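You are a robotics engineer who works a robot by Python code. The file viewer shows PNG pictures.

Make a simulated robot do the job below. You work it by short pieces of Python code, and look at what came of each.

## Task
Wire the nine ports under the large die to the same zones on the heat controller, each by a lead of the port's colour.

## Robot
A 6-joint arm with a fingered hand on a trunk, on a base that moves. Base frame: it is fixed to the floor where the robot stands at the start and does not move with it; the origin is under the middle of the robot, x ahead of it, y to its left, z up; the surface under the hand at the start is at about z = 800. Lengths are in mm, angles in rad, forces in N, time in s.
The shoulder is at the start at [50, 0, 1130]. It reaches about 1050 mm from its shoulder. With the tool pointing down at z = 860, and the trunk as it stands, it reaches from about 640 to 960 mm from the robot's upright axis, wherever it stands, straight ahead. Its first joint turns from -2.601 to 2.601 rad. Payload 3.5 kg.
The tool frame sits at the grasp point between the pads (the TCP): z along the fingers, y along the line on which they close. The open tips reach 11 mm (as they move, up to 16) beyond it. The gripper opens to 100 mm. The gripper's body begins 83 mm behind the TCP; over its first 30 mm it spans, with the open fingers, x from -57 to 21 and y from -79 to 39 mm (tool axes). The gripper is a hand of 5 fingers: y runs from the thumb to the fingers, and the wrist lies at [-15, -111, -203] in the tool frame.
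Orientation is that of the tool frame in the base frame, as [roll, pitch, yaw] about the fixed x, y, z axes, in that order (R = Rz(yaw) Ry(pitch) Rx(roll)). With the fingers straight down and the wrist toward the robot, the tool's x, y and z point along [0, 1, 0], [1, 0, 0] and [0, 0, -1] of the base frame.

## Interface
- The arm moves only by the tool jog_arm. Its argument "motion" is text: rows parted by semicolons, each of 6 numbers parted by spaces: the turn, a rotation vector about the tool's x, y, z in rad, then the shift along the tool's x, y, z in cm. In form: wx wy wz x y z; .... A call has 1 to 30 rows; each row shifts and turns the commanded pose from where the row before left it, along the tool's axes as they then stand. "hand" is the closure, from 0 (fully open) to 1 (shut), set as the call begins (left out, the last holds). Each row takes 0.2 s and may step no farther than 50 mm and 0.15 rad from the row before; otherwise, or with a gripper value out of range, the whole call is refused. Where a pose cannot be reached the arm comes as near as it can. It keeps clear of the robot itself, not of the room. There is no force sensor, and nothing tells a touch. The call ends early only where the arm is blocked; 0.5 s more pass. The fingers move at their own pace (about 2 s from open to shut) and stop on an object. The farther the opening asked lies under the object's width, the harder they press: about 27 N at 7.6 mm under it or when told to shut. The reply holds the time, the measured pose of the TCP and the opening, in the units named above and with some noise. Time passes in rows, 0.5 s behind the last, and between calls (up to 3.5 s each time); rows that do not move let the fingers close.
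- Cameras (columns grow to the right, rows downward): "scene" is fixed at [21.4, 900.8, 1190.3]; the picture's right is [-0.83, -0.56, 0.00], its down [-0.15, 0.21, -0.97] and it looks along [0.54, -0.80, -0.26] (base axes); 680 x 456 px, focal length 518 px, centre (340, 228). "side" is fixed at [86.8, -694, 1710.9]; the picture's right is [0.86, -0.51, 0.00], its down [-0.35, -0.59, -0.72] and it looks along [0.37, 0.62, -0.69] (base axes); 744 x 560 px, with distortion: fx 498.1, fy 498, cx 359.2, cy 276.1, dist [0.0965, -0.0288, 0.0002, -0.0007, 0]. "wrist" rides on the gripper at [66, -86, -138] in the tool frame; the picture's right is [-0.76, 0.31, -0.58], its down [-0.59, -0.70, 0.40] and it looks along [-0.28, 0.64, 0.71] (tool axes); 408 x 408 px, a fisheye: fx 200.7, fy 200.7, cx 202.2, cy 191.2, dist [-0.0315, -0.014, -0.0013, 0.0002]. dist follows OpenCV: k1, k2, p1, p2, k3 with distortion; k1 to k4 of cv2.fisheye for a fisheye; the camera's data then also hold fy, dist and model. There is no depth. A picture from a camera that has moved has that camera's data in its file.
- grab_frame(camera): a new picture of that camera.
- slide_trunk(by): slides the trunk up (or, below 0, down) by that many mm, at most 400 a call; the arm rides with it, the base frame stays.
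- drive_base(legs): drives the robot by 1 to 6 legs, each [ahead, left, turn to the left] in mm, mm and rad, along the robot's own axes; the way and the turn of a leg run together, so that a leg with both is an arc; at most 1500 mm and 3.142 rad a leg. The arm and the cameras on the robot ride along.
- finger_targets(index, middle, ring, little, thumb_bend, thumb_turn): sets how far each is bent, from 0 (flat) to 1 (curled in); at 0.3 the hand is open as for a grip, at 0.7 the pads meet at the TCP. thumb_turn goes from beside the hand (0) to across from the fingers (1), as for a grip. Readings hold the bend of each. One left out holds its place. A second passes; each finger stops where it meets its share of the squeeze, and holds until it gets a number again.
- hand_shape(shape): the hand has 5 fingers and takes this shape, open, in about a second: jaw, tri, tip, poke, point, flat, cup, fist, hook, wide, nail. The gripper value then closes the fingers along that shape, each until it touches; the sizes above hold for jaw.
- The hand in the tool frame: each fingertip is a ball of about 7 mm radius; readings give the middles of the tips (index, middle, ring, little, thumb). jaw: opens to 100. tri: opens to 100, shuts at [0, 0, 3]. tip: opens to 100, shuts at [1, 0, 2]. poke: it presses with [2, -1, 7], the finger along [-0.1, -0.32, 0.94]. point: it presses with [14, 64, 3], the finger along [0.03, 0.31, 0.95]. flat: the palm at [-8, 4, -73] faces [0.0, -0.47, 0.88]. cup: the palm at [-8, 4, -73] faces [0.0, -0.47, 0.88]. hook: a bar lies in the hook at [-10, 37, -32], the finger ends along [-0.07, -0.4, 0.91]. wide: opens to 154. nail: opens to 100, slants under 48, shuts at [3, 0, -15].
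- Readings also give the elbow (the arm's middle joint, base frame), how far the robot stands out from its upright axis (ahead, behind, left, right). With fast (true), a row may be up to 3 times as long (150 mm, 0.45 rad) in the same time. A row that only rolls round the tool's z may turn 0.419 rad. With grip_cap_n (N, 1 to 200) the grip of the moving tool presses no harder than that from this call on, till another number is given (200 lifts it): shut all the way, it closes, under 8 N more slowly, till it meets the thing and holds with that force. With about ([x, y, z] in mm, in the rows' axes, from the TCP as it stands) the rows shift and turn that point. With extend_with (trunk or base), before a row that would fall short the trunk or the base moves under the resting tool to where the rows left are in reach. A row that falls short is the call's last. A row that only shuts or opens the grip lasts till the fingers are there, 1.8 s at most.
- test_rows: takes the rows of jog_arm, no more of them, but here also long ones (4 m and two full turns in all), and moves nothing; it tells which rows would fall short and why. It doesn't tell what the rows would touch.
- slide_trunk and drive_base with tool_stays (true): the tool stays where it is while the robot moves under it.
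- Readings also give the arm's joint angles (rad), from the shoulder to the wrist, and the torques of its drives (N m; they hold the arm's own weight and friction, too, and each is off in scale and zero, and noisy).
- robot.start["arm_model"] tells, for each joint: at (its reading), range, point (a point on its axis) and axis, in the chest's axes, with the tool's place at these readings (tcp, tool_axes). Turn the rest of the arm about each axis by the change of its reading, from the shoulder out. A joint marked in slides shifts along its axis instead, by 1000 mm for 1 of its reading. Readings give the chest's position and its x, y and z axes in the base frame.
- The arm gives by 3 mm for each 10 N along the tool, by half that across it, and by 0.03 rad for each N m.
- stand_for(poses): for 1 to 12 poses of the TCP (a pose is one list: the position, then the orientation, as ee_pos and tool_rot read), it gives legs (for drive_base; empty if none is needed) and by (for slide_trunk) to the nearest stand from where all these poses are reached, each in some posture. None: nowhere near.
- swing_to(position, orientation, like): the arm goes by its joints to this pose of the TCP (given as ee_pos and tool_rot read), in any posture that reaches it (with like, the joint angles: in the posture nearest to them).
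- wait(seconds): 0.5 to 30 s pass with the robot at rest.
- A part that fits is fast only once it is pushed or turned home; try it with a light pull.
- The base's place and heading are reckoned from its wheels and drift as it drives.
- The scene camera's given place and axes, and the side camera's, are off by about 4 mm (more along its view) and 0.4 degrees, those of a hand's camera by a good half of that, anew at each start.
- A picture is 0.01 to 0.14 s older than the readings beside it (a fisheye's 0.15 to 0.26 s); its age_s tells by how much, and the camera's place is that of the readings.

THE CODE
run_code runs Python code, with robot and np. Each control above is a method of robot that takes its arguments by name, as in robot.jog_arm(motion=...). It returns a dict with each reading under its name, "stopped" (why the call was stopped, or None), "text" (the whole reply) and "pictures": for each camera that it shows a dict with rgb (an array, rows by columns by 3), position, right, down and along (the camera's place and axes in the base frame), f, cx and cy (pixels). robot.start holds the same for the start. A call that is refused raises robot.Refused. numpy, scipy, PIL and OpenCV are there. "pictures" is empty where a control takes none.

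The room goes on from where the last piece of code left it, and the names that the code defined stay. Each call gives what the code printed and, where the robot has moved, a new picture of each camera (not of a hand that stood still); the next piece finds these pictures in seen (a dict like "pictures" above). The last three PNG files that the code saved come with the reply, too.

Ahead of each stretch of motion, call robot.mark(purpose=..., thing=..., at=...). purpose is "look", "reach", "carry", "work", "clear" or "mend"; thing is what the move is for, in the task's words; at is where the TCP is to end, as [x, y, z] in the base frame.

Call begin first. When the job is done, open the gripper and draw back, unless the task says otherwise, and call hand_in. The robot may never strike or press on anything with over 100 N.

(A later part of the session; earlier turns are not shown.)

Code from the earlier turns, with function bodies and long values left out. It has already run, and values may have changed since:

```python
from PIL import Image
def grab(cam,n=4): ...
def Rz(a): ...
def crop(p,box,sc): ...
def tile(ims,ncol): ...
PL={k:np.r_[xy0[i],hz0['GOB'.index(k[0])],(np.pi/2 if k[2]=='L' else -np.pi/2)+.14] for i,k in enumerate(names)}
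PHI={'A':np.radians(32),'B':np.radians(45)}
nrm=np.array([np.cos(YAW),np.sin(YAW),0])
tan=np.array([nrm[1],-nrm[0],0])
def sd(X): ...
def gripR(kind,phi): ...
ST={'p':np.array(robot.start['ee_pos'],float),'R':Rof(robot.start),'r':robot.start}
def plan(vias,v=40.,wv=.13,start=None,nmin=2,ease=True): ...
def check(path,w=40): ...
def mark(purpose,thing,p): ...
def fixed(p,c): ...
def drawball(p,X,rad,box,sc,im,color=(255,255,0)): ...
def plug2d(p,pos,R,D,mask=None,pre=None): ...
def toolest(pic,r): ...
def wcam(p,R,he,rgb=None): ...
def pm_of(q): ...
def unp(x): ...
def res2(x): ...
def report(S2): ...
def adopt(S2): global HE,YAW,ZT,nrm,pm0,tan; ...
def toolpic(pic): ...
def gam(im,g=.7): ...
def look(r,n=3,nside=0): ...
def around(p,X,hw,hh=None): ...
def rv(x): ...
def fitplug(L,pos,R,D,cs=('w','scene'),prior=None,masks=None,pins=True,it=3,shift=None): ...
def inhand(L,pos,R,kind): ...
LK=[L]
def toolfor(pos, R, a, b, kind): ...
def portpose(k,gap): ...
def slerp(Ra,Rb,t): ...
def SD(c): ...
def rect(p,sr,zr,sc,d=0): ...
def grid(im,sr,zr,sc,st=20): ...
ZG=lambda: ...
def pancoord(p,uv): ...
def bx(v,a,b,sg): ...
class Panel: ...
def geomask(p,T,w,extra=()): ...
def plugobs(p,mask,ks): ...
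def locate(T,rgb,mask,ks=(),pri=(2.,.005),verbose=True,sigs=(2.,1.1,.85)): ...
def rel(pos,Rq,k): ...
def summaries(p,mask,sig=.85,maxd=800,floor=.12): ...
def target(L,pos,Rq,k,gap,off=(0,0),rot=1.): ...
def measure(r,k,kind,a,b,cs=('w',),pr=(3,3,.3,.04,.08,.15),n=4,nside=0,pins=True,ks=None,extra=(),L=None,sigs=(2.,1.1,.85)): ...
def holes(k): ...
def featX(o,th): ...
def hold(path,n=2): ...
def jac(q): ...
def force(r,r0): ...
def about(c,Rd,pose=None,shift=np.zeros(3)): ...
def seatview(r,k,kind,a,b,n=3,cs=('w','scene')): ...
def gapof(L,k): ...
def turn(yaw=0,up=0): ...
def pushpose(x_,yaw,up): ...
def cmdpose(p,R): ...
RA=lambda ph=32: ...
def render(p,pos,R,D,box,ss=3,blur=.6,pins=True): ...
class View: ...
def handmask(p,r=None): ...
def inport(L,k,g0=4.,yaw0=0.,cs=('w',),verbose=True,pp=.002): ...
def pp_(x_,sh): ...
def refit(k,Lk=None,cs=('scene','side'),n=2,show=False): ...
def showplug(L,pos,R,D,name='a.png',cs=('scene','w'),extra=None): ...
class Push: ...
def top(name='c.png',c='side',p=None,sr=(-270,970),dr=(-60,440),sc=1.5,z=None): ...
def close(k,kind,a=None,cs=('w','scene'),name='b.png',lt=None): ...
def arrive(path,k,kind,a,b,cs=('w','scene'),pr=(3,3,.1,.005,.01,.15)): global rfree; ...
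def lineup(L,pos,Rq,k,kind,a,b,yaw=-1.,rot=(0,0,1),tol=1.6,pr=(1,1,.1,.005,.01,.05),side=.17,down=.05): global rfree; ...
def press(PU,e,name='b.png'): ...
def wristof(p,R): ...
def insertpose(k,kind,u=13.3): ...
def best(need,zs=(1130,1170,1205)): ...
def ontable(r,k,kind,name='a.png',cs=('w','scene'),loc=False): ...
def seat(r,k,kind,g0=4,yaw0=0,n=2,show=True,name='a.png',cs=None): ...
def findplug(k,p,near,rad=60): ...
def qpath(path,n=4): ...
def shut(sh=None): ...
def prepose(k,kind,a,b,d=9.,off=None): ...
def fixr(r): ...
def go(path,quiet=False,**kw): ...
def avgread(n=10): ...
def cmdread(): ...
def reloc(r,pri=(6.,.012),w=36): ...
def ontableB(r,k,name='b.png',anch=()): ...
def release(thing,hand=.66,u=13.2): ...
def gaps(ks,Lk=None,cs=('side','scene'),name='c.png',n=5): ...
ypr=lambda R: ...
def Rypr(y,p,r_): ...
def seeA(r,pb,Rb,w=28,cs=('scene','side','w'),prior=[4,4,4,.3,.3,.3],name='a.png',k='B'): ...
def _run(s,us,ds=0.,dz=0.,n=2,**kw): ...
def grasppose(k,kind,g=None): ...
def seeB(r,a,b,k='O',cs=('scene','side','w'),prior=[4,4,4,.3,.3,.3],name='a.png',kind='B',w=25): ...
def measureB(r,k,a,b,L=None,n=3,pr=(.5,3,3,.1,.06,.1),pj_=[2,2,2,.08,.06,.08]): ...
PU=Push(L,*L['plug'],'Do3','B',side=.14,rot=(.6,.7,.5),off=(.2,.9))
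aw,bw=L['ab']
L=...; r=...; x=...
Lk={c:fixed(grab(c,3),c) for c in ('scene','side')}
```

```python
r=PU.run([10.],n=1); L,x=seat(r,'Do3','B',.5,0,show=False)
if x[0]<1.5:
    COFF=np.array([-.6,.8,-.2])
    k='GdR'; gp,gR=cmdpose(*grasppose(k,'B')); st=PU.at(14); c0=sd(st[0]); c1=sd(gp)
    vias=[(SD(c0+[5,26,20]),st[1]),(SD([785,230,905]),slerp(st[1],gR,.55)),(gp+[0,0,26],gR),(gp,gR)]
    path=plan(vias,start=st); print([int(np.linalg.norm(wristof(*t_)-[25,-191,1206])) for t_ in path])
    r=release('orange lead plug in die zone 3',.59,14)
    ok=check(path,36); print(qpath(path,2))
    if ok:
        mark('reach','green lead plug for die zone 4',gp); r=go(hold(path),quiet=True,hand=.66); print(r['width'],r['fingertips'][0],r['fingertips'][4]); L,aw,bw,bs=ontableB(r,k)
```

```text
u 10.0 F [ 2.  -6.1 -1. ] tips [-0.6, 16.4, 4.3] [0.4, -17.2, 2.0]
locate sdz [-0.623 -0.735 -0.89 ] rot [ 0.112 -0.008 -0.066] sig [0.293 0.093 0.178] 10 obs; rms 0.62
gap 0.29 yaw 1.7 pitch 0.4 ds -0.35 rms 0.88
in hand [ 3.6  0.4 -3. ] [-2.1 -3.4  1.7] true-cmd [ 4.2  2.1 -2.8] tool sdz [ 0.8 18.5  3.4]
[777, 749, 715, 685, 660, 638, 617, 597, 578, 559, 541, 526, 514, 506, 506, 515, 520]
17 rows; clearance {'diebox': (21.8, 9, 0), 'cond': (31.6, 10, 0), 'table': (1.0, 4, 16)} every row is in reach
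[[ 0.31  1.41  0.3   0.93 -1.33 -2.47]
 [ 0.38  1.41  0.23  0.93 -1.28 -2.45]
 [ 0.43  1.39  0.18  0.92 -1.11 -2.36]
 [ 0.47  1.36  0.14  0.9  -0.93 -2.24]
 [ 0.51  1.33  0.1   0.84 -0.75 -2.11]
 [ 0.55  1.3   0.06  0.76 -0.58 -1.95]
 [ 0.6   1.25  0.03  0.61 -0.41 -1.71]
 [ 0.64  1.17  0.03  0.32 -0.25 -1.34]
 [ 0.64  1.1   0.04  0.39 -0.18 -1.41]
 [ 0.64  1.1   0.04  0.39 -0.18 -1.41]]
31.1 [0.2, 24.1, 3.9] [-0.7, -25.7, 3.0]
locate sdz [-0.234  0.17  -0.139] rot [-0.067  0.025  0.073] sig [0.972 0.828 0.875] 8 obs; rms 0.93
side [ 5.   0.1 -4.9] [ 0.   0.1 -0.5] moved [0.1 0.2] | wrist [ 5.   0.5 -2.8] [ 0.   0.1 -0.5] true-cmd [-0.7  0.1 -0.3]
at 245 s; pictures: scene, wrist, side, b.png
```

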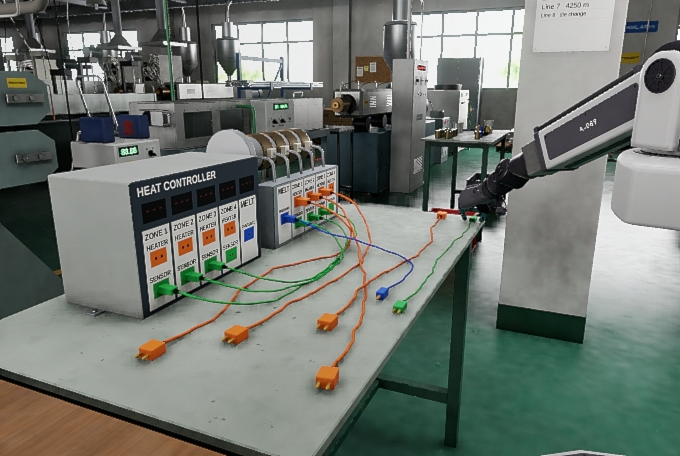

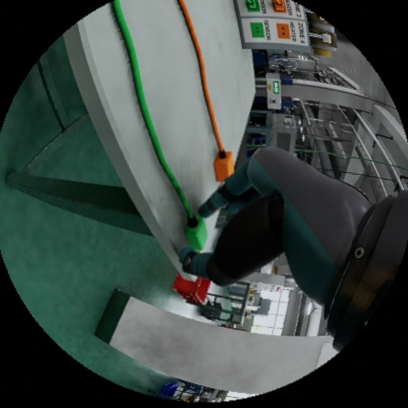

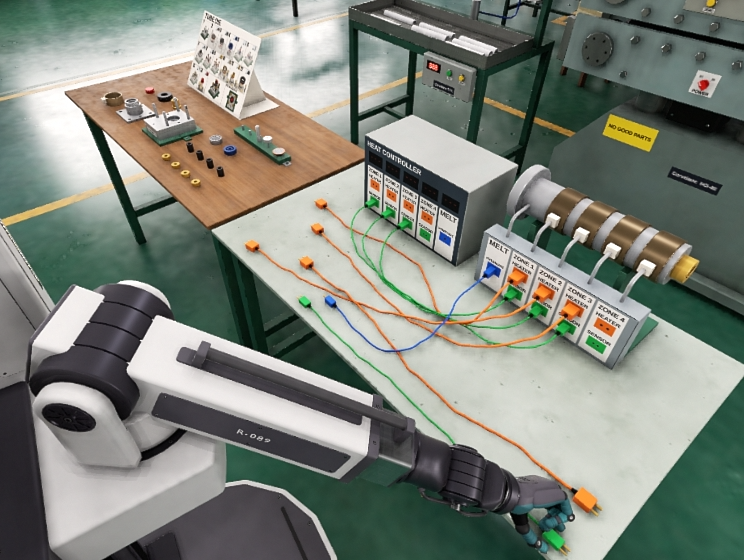

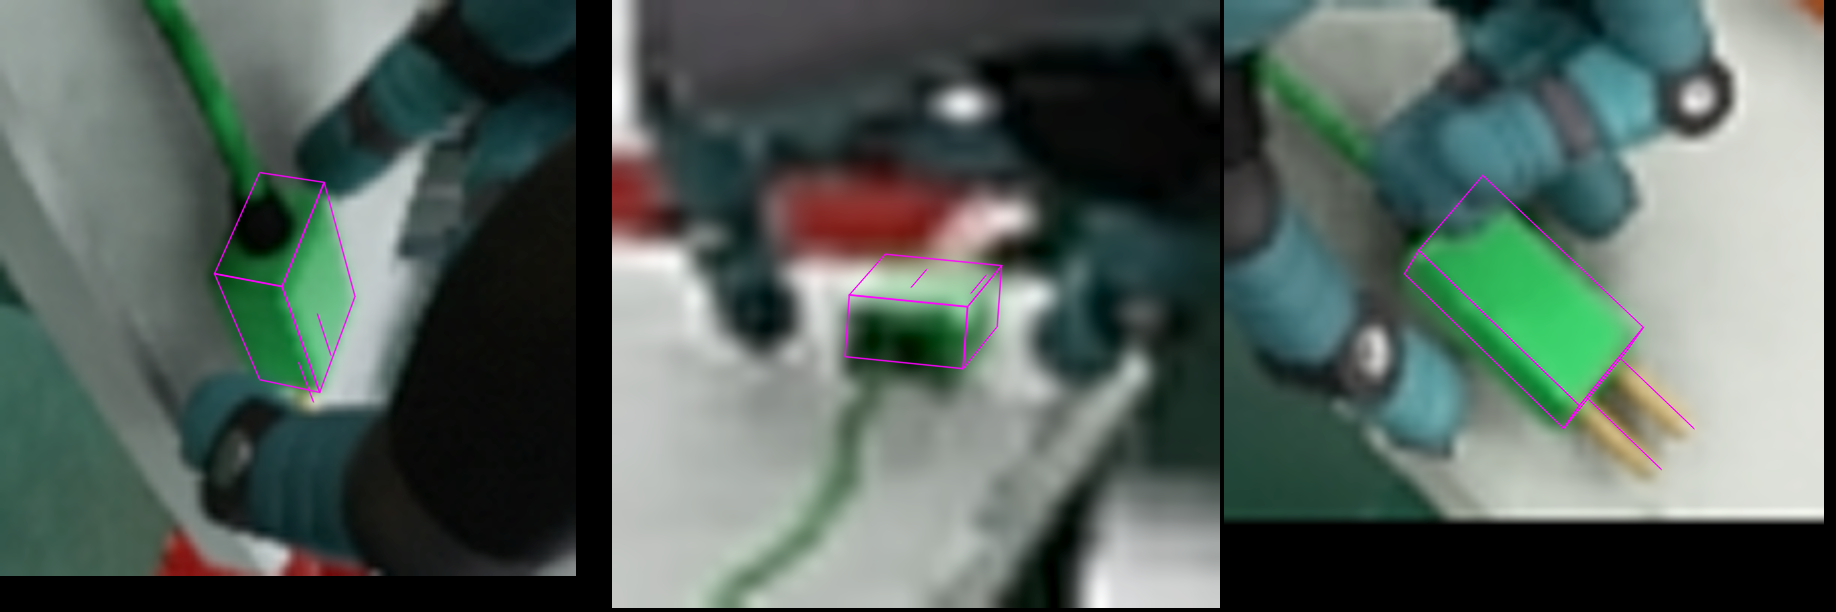

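```python
r=shut(); L,aw,bw,bs=ontableB(r,k); print(r['bend'])
```

```text
closed w 23.2 [2.4, 12.5, 3.0] [0.6, -23.9, 1.8]
locate sdz [-0.314  0.254 -0.389] rot [-0.069  0.058  0.09 ] sig [0.968 0.831 0.882] 8 obs; rms 0.94
side [ 5.1 -6.1 -4.6] [ 0.1  0.1 -0.6] moved [ 0.2 -6.1] | wrist [ 5.1 -6.  -2.2] [ 0.1  0.1 -0.6] true-cmd [-0.8  0.2 -0.6]
[0.66, 0.91, 0.93, 0.96, 0.56, 1.0]
at 251 s; pictures: scene, wrist, side, b.png
```

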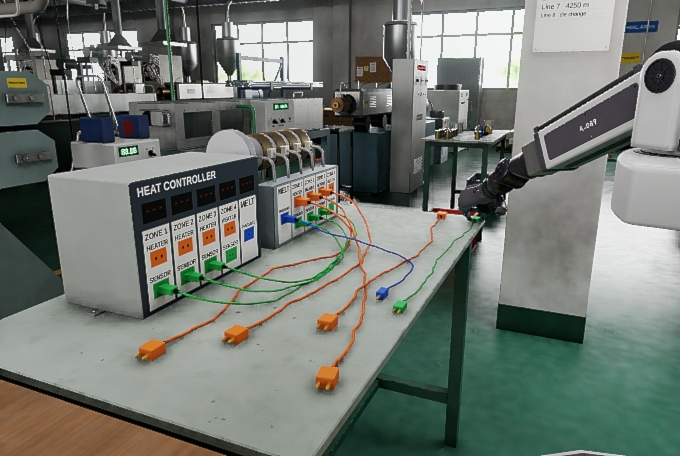

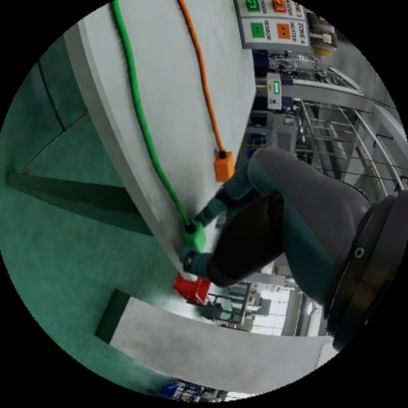

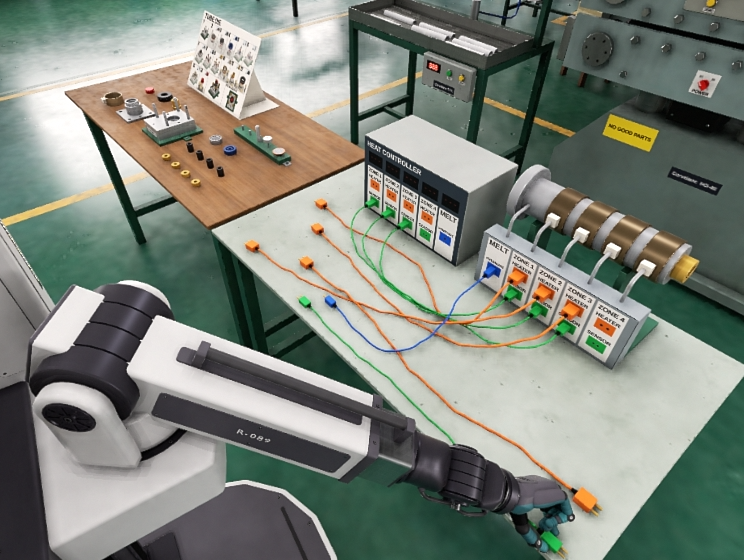

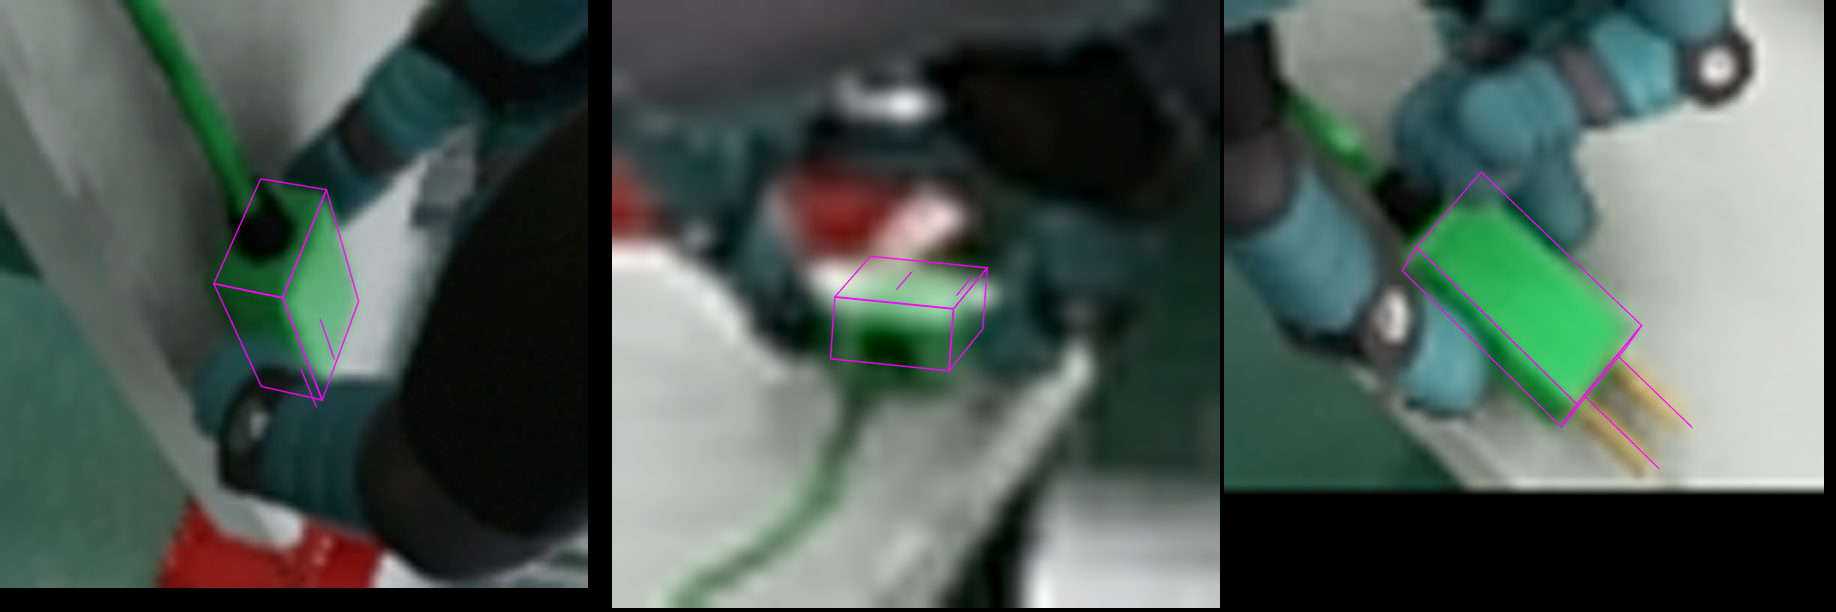

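```python
mark('mend','green lead plug: free the thumb from the table edge and grip',ST['p']+[0,0,1.5])
r=go([(ST['p']+[0,0,.7],ST['R']),(ST['p']+[0,0,1.5],ST['R'])],hand=.67,quiet=True); print(r['width'],r['fingertips'][0],r['fingertips'][4])
r=shut(); PL['GdR'][:2]+=-nrm[:2]*2; L,aw,bw,bs=ontableB(r,k); print(r['bend'])
```

```text
28.9 [-0.4, 22.4, 3.9] [0.0, -26.0, 2.8]
closed w 22.8 [0.9, 15.3, 2.9] [-0.2, -21.7, 2.6]
locate sdz [-0.344  0.143 -0.285] rot [-0.071  0.044  0.086] sig [0.961 0.829 0.878] 8 obs; rms 0.97
side [ 4.7 -4.6 -6.4] [ 0.1  0.1 -0.5] moved [-0.1 -2.1] | wrist [ 4.7 -5.3 -4.2] [ 0.1  0.1 -0.5] true-cmd [-0.3  0.2 -0.3]
[0.62, 0.91, 0.93, 0.96, 0.58, 1.0]
at 256 s; pictures: scene, wrist, side, b.png
```

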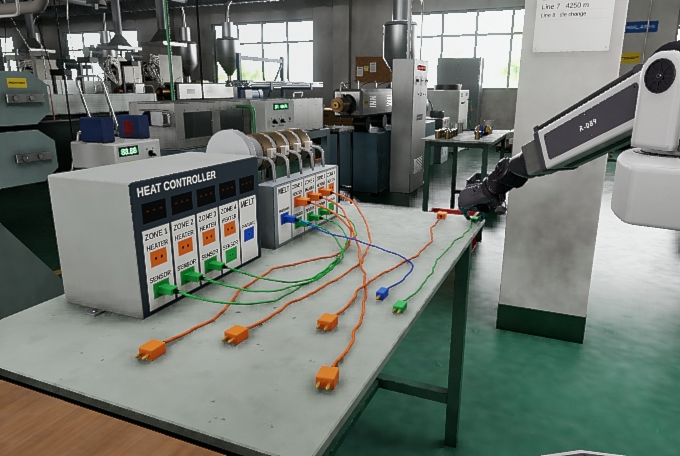

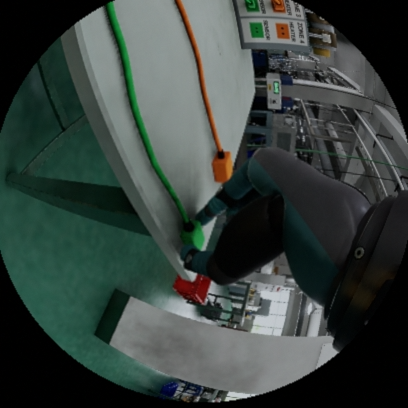

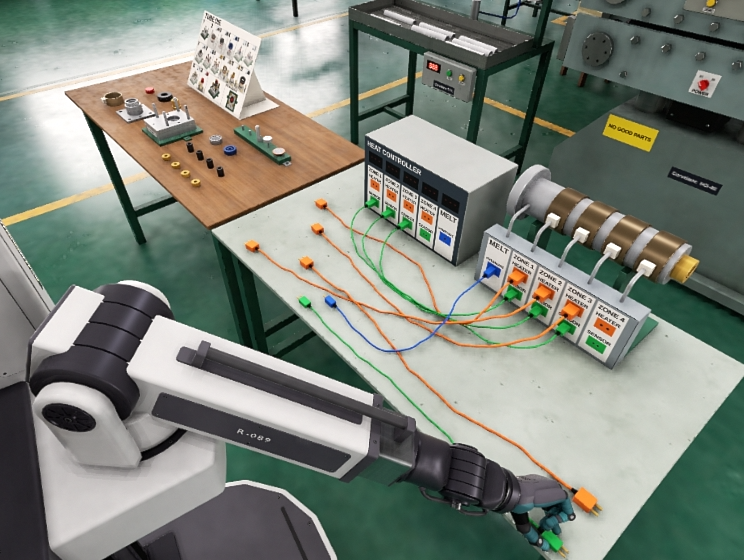

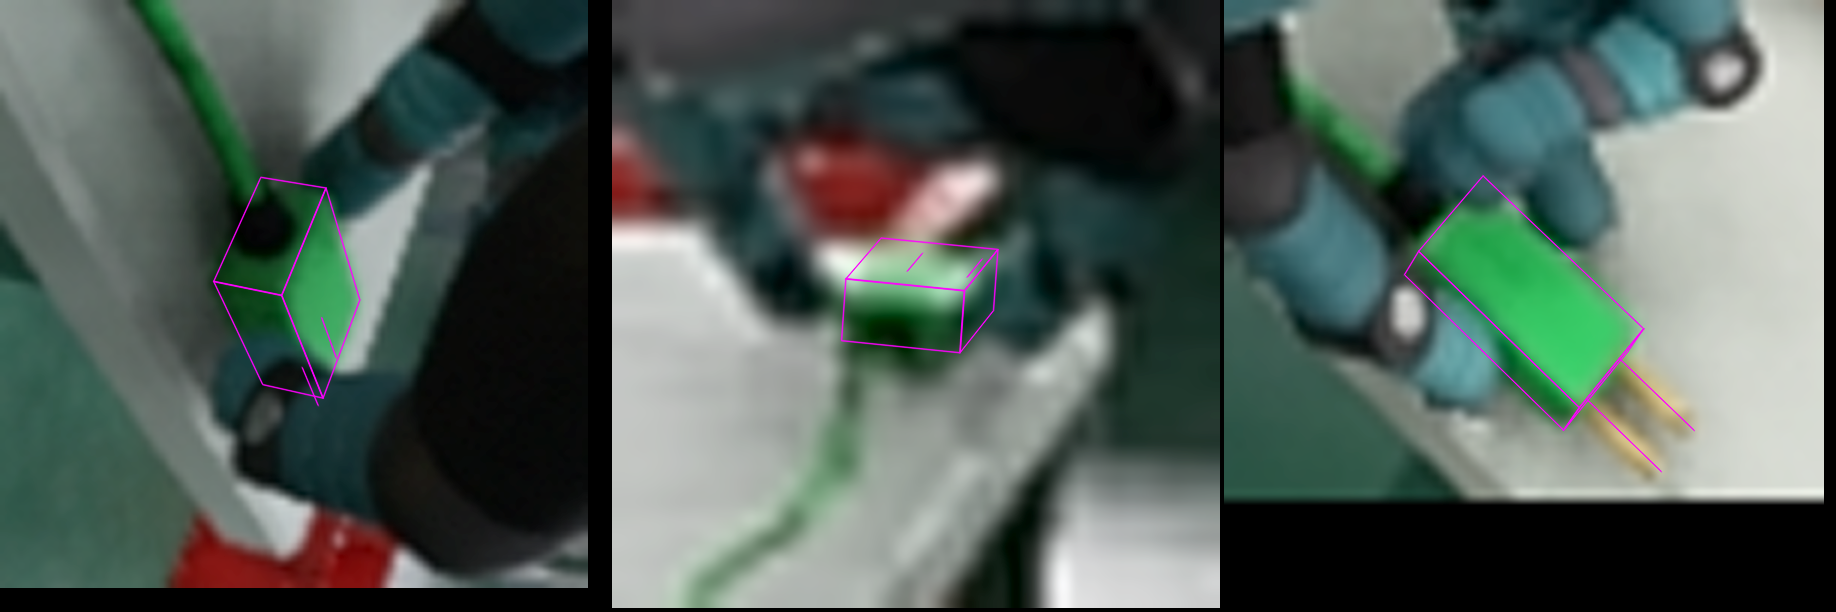

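```python
r=fixr(robot.wait(seconds=.5)); print(r['text']); ST['r']=r
Wn=grab('wrist',6); Sd=fixed(grab('side',6),'side'); Sc=fixed(grab('scene',6),'scene')
Image.fromarray(tile([gam(crop(Wn,(160,195,240,285),8),.55),gam(crop(Sd,(520,505,580,560),11),.7),gam(crop(Sc,(455,198,495,232),15),.6)],3)).save('a.png')
print([ (l['r']['time_s'],l['r']['joint torques']) for l in LK[-3:]])
```

```text
time_s: 256.5
ee_pos: [530.2, -570.9, 812.9]
tool_rot: [3.14, 0.735, 1.747]
width: 29.0
shape: tip
bend: [0.66, 0.91, 0.93, 0.96, 0.58, 1.0]
fingertips: [[1.1, 13.2, 2.6], [-8.8, -12.7, -32.1], [-23.3, -16.8, -39.8], [-32.5, -16.4, -49.9], [-0.2, -21.7, 2.6]]
joint angles: [0.637, 1.105, 0.0, 0.04, 0.389, -0.182, -1.415]
joint torques: [-0.27, 12.94, 0.97, -11.09, 0.25, 0.65, 0.28]
elbow: [328.7, -410.9, 1015.8]
trunk travel left (down, up): [-702.0, 8.0]
robot x, y, heading: [-24.7, -191.7, 0.007]
stands out: [594.0, 321.0, 310.0, 399.0]
chest position: [-26.9, -190.4, 1207.4]
chest axes: [[1.0, 0.0013, 0.001], [-0.0013, 1.0, 0.0], [-0.001, 0.0, 1.0]]
[(245.2, [-0.32, 13.08, 0.98, -11.48, 0.17, 0.62, 0.32]), (250.9, [-0.28, 12.97, 0.9, -11.44, 0.23, 0.65, 0.29]), (255.7, [-0.35, 12.84, 0.96, -11.25, 0.26, 0.69, 0.29])]
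at 257 s; pictures: scene, wrist, side, a.png
```

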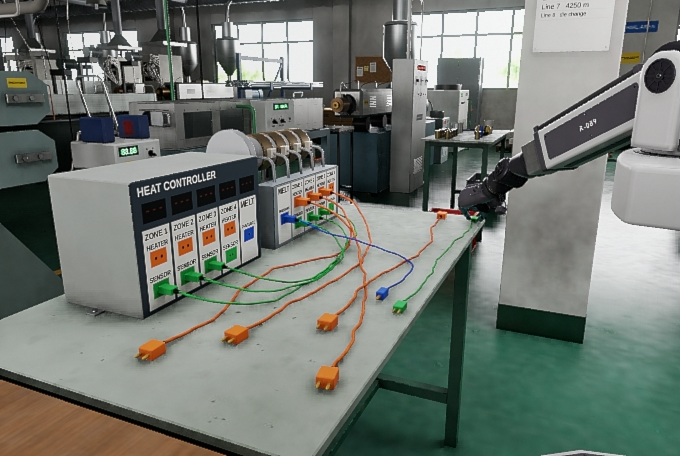

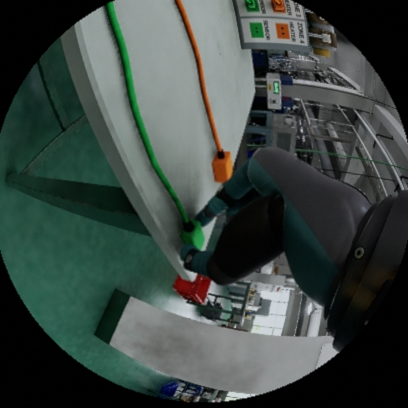

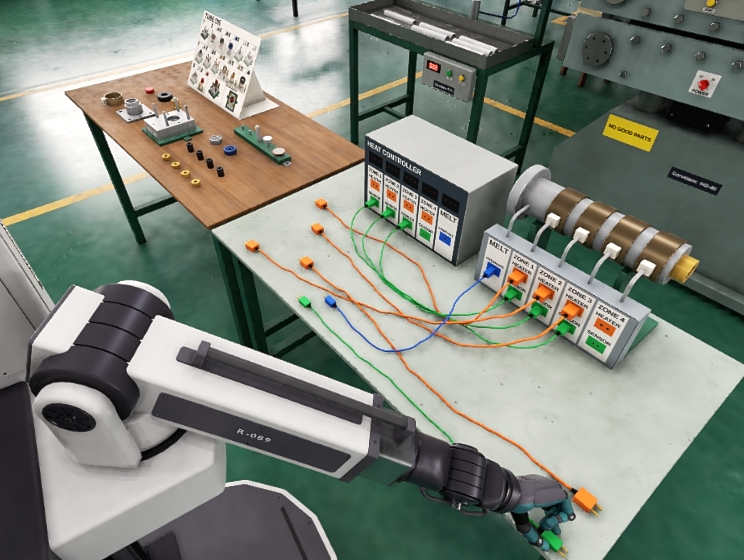

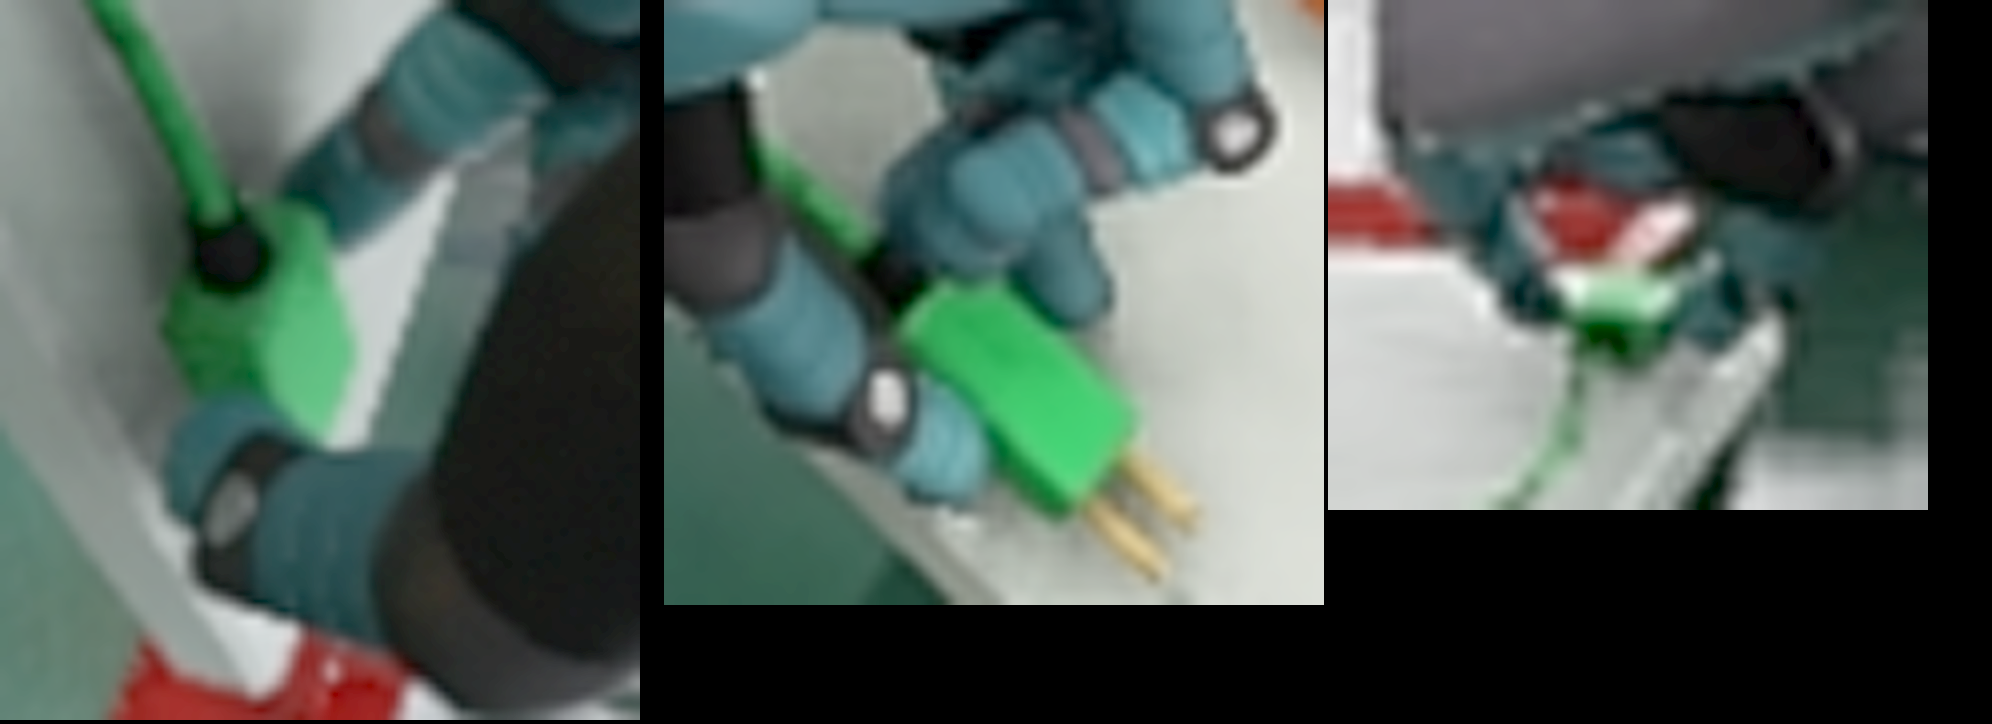

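```python
G=ST['R']@gripR('B',PHI['B']).T; sh=G[:,1]*-4.5+[0,0,-.7]
r=go([(ST['p']+sh*.5,ST['R'])]+[(ST['p']+sh,ST['R'])]*7,quiet=True); print(r['width'],r['fingertips'][0],r['fingertips'][4],r['bend'])
L,aw,bw,bs=ontableB(r,k)
```

```text
30.4 [1.6, 14.7, 3.2] [-0.2, -21.7, 2.6] [0.65, 0.91, 0.93, 0.96, 0.58, 1.0]
locate sdz [-0.123 -0.092 -0.348] rot [-0.043  0.066  0.033] sig [0.974 0.828 0.886] 8 obs; rms 0.87
side [ 4.4 -2.3 -5.5] [ 0.1  0.1 -0.4] moved [-0.3 -4.7] | wrist [ 4.3 -3.3 -3.3] [ 0.1  0.1 -0.4] true-cmd [-0.6 -0.1 -0.5]
at 261 s; pictures: scene, wrist, side, b.png
```

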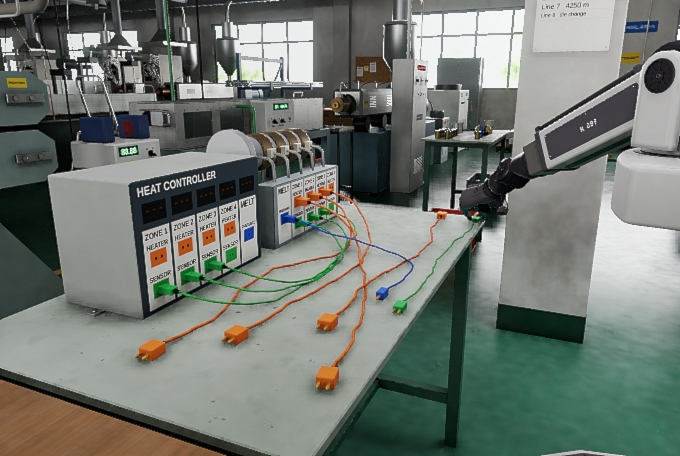

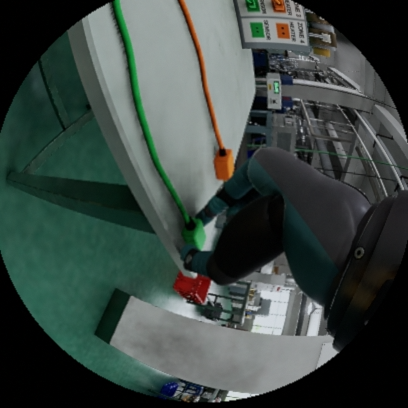

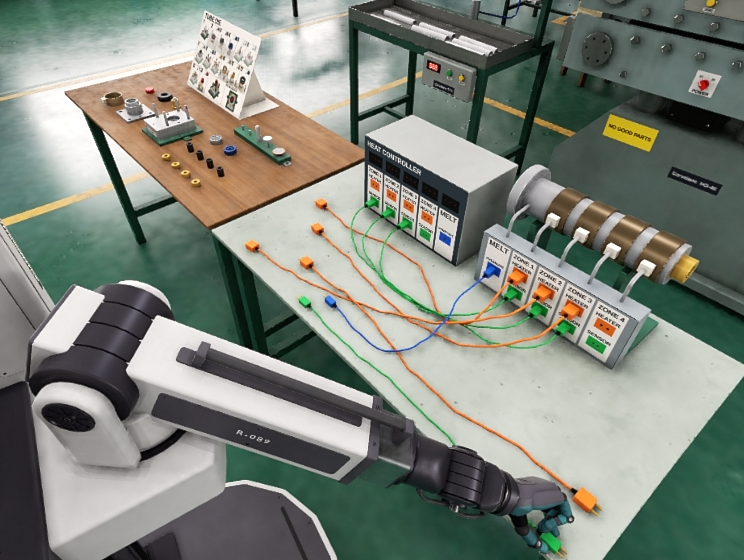

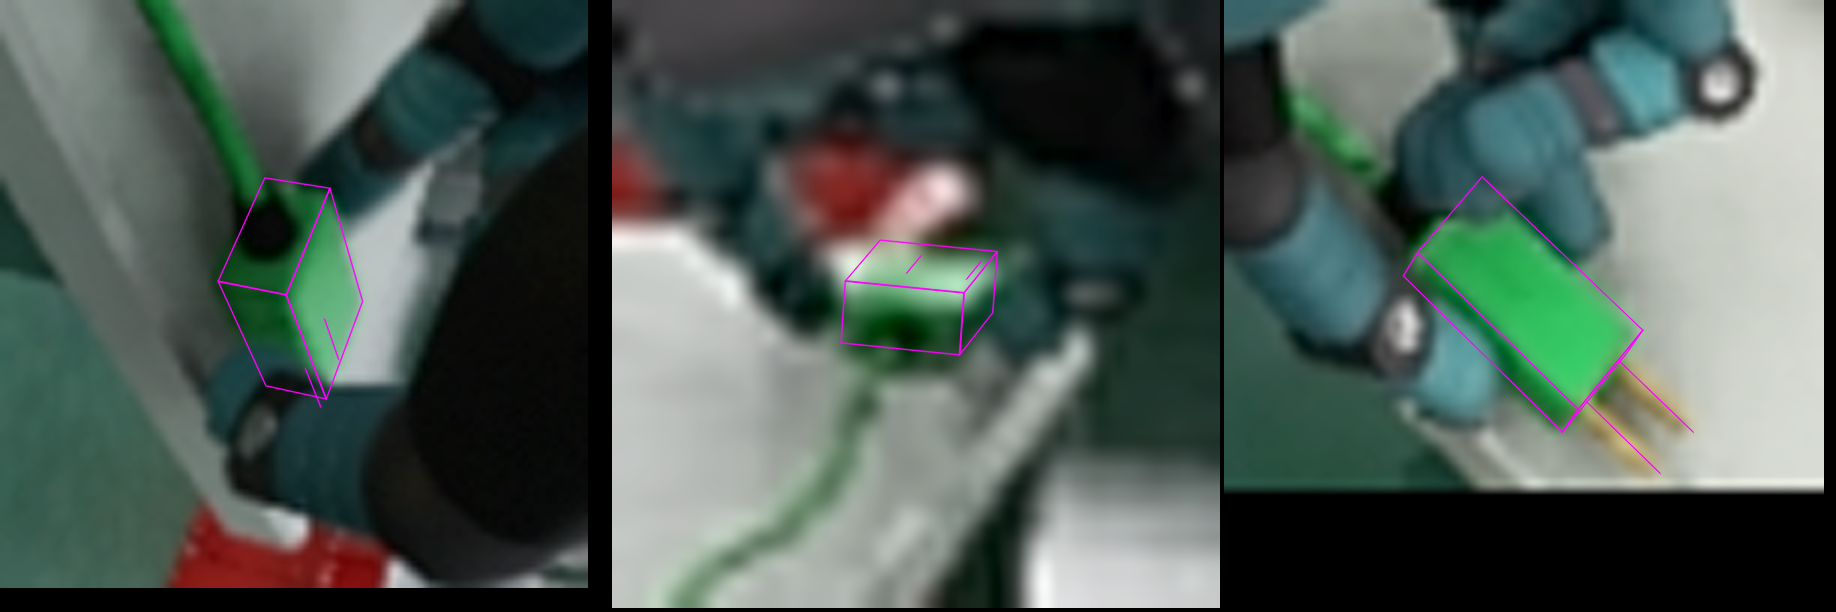

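```python
p0=ST['p'].copy(); mark('mend','green lead plug: slide it in from the table edge and grip',p0+nrm*20)
r=go([(p0+[0,0,.9]+nrm*1,ST['R']),(p0+[0,0,1]+nrm*6,ST['R']),(p0+[0,0,1]+nrm*13,ST['R']),(p0+[0,0,.6]+nrm*18,ST['R']),(p0+[0,0,0]+nrm*20,ST['R'])]+[(p0+nrm*20,ST['R'])]*3,quiet=True); print(r['width'],r['fingertips'][0],r['fingertips'][4],r['bend'],r['joint torques'])
G=ST['R']@gripR('B',PHI['B']).T; PL['GdR'][:2]=(ST['p']+G@[4.5,-2,0])[:2]
L,aw,bw,bs=ontableB(r,k)
```

```text
27.5 [2.2, 10.5, 2.9] [-0.1, -24.1, 2.5] [0.68, 0.91, 0.93, 0.96, 0.58, 1.0] [-0.43, 12.83, 1.0, -10.9, 0.2, 0.61, 0.28]
locate sdz [-0.457 -0.226 -0.334] rot [-0.065  0.066  0.075] sig [0.943 0.81  0.865] 9 obs; rms 0.95
side [ 5.6 -3.5 -5.2] [0.1 0.1 2.7] moved [-0.2 -0.9] | wrist [ 5.7 -5.4 -3.1] [0.1 0.1 2.7] true-cmd [ 0.3  1.4 -0.8]
at 263 s; pictures: scene, wrist, side, b.png
```

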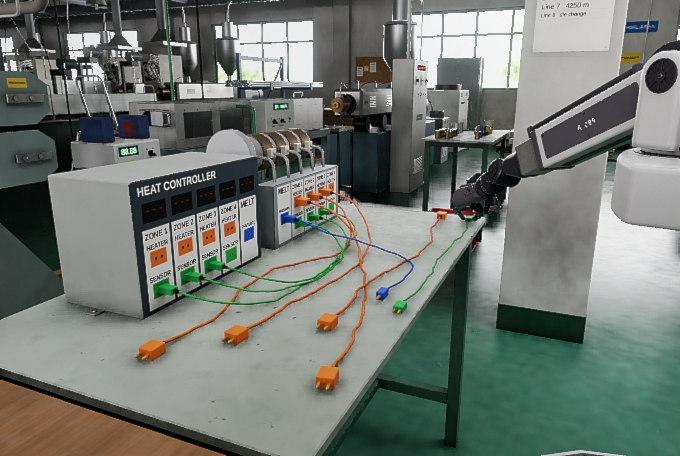

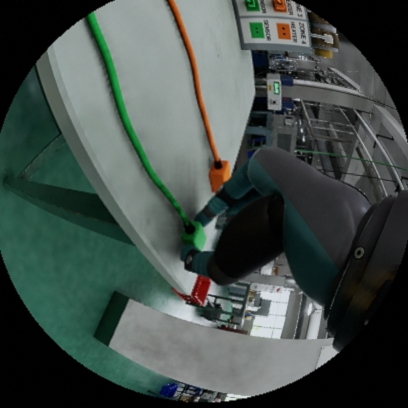

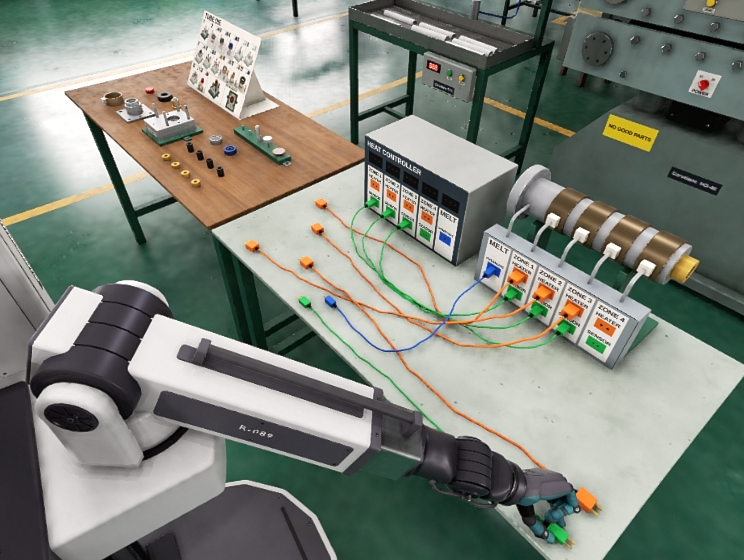

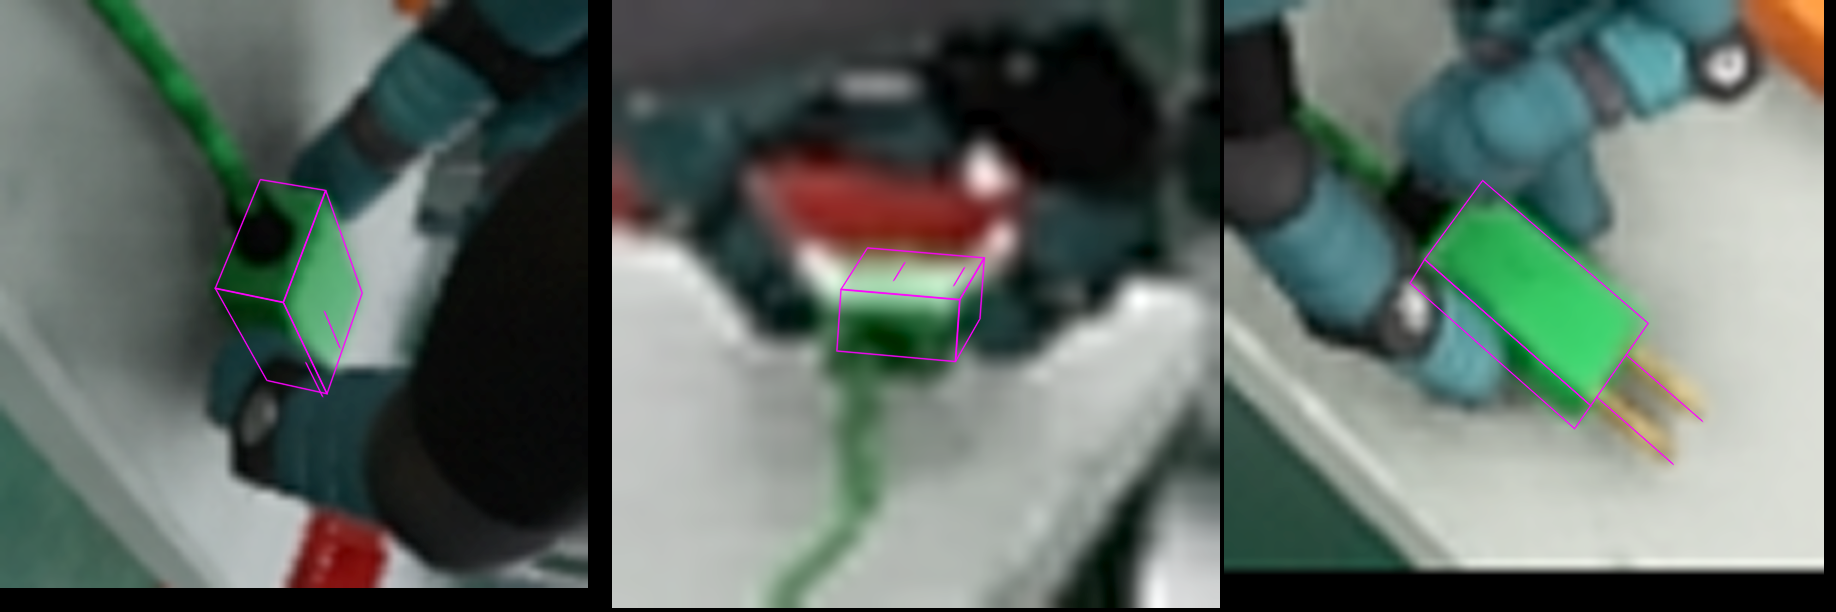

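```python
sh=G[:,1]*-4.2+G[:,0]*.3; Rn=Rz(np.radians(2.5))@ST['R']
r=go([(ST['p']+sh*.3,slerp(ST['R'],Rn,.3)),(ST['p']+sh*.7,slerp(ST['R'],Rn,.7)),(ST['p']+sh,Rn)],hand=.57,quiet=True); print(r['width'],r['fingertips'][0],r['fingertips'][4],r['bend'],r['time_s'])
r=shut(); print(r['bend'],r['time_s']); L,aw,bw,bs=ontableB(r,k)
```

```text
41.0 [0.1, 28.3, 3.8] [-0.4, -29.5, 2.6] [0.52, 0.91, 0.93, 0.96, 0.52, 1.0] 264.3
closed w 20.1 [0.0, 16.8, 3.3] [-0.3, -9.7, 0.7]
[0.62, 0.94, 0.96, 0.99, 0.65, 1.0] 266.4
locate sdz [-1.305 -1.313  0.39 ] rot [-0.09  -0.018  0.065] sig [1.045 0.878 0.866] 8 obs; rms 0.68
side [ 4.7  4.1 -5.8] [-0.   0.1 -2.4] moved [-1.3  3.7] | wrist [ 4.7  3.1 -3.6] [-0.   0.1 -2.4] true-cmd [ 1.4  2.  -0.2]
at 266 s; pictures: scene, wrist, side, b.png
```

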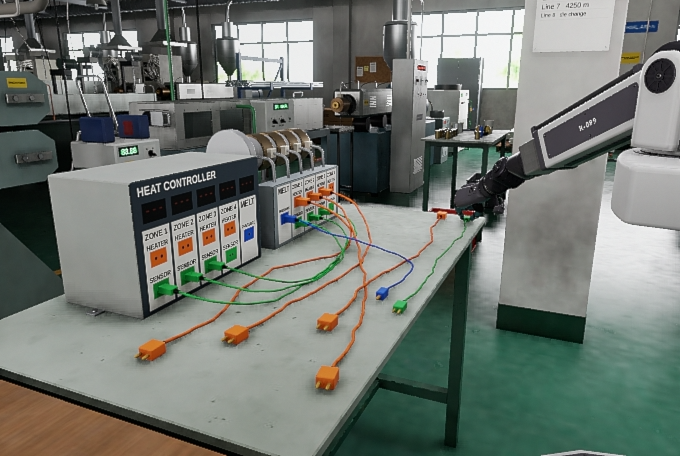

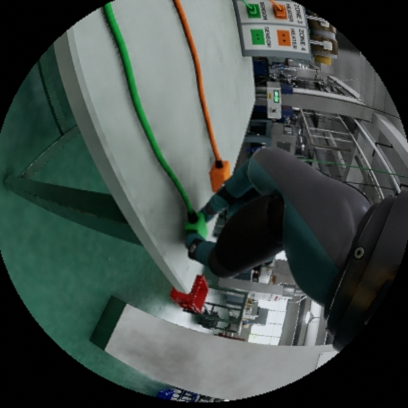

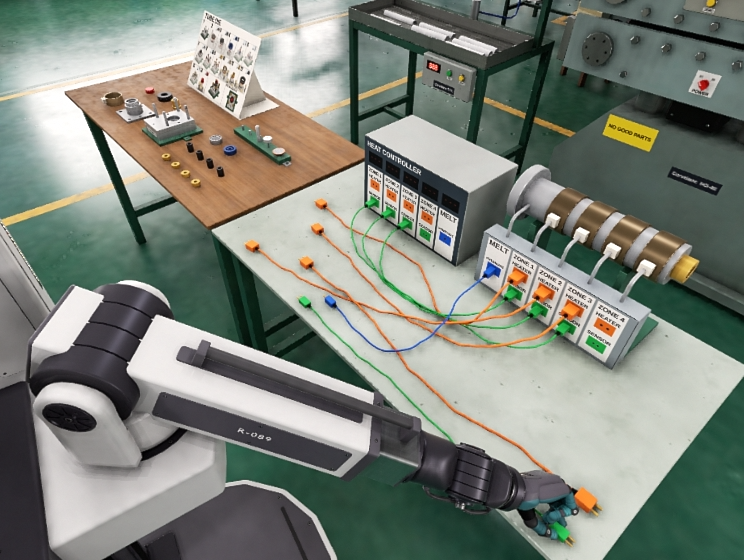

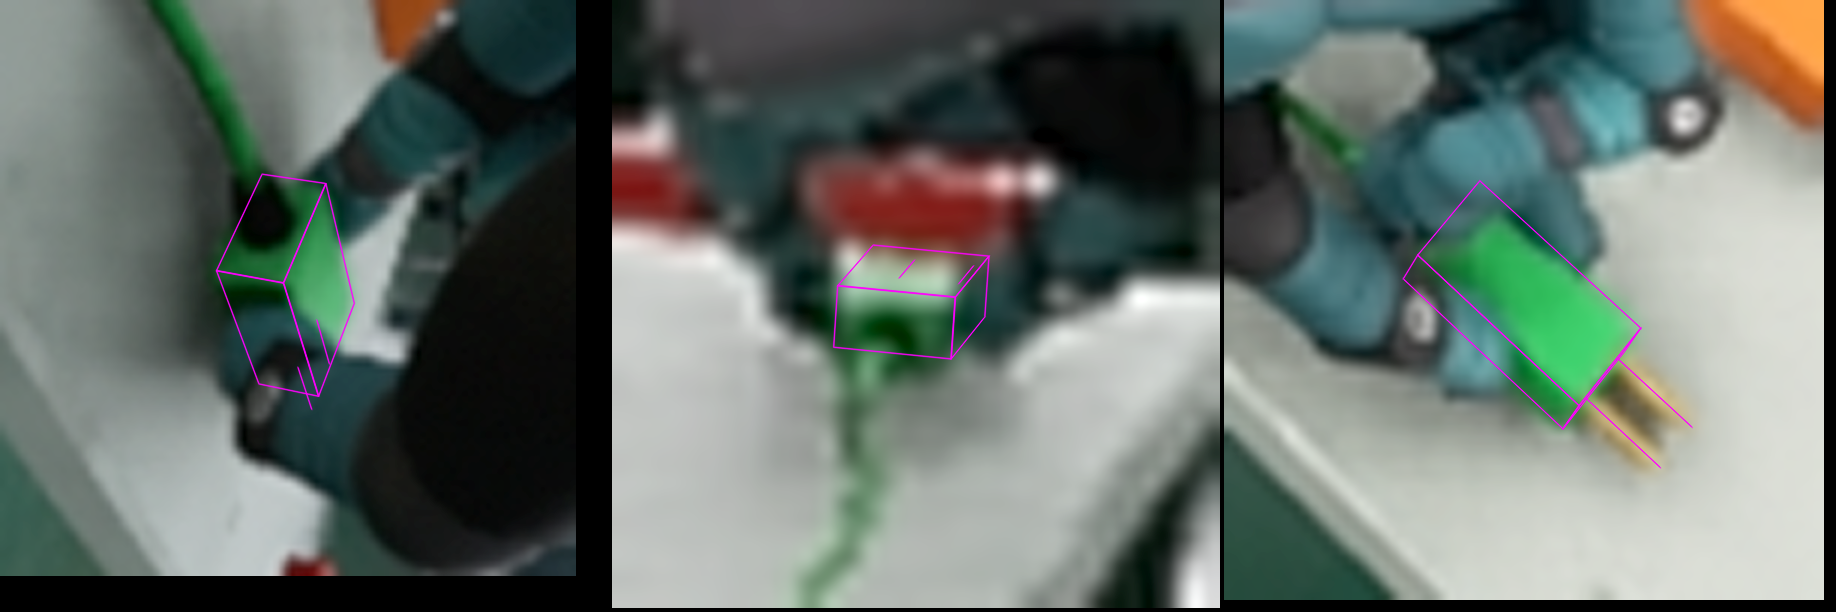

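```python
G=ST['R']@gripR('B',PHI['B']).T; sh=G[:,1]*4.3+[0,0,-1.2]-G[:,0]*.5
r=go([(ST['p'],ST['R']),(ST['p']+sh*.5,ST['R']),(ST['p']+sh,ST['R'])],hand=.61,quiet=True); print(r['width'],r['fingertips'][0],r['fingertips'][4],r['bend'],r['time_s'])
r=shut(); print(r['bend'],r['time_s']); L,aw,bw,bs=ontableB(r,k)
```

```text
38.9 [-0.8, 25.8, 3.6] [-0.8, -29.1, 3.6] [0.53, 0.91, 0.94, 0.96, 0.55, 1.0] 268.5
closed w 20.3 [0.5, 14.0, 2.7] [-1.7, -15.3, 2.0]
[0.65, 0.97, 0.98, 1.0, 0.65, 1.0] 270.4
locate sdz [-0.887 -1.026  0.613] rot [-0.082 -0.051  0.042] sig [1.022 0.847 0.871] 8 obs; rms 0.75
side [ 5.   1.  -5.1] [-0.   0.1 -1.5] moved [-1.5  4.5] | wrist [ 5.   1.2 -3.2] [-0.   0.1 -1.5] true-cmd [0.9 1.7 0.3]
at 270 s; pictures: scene, wrist, side, b.png
```

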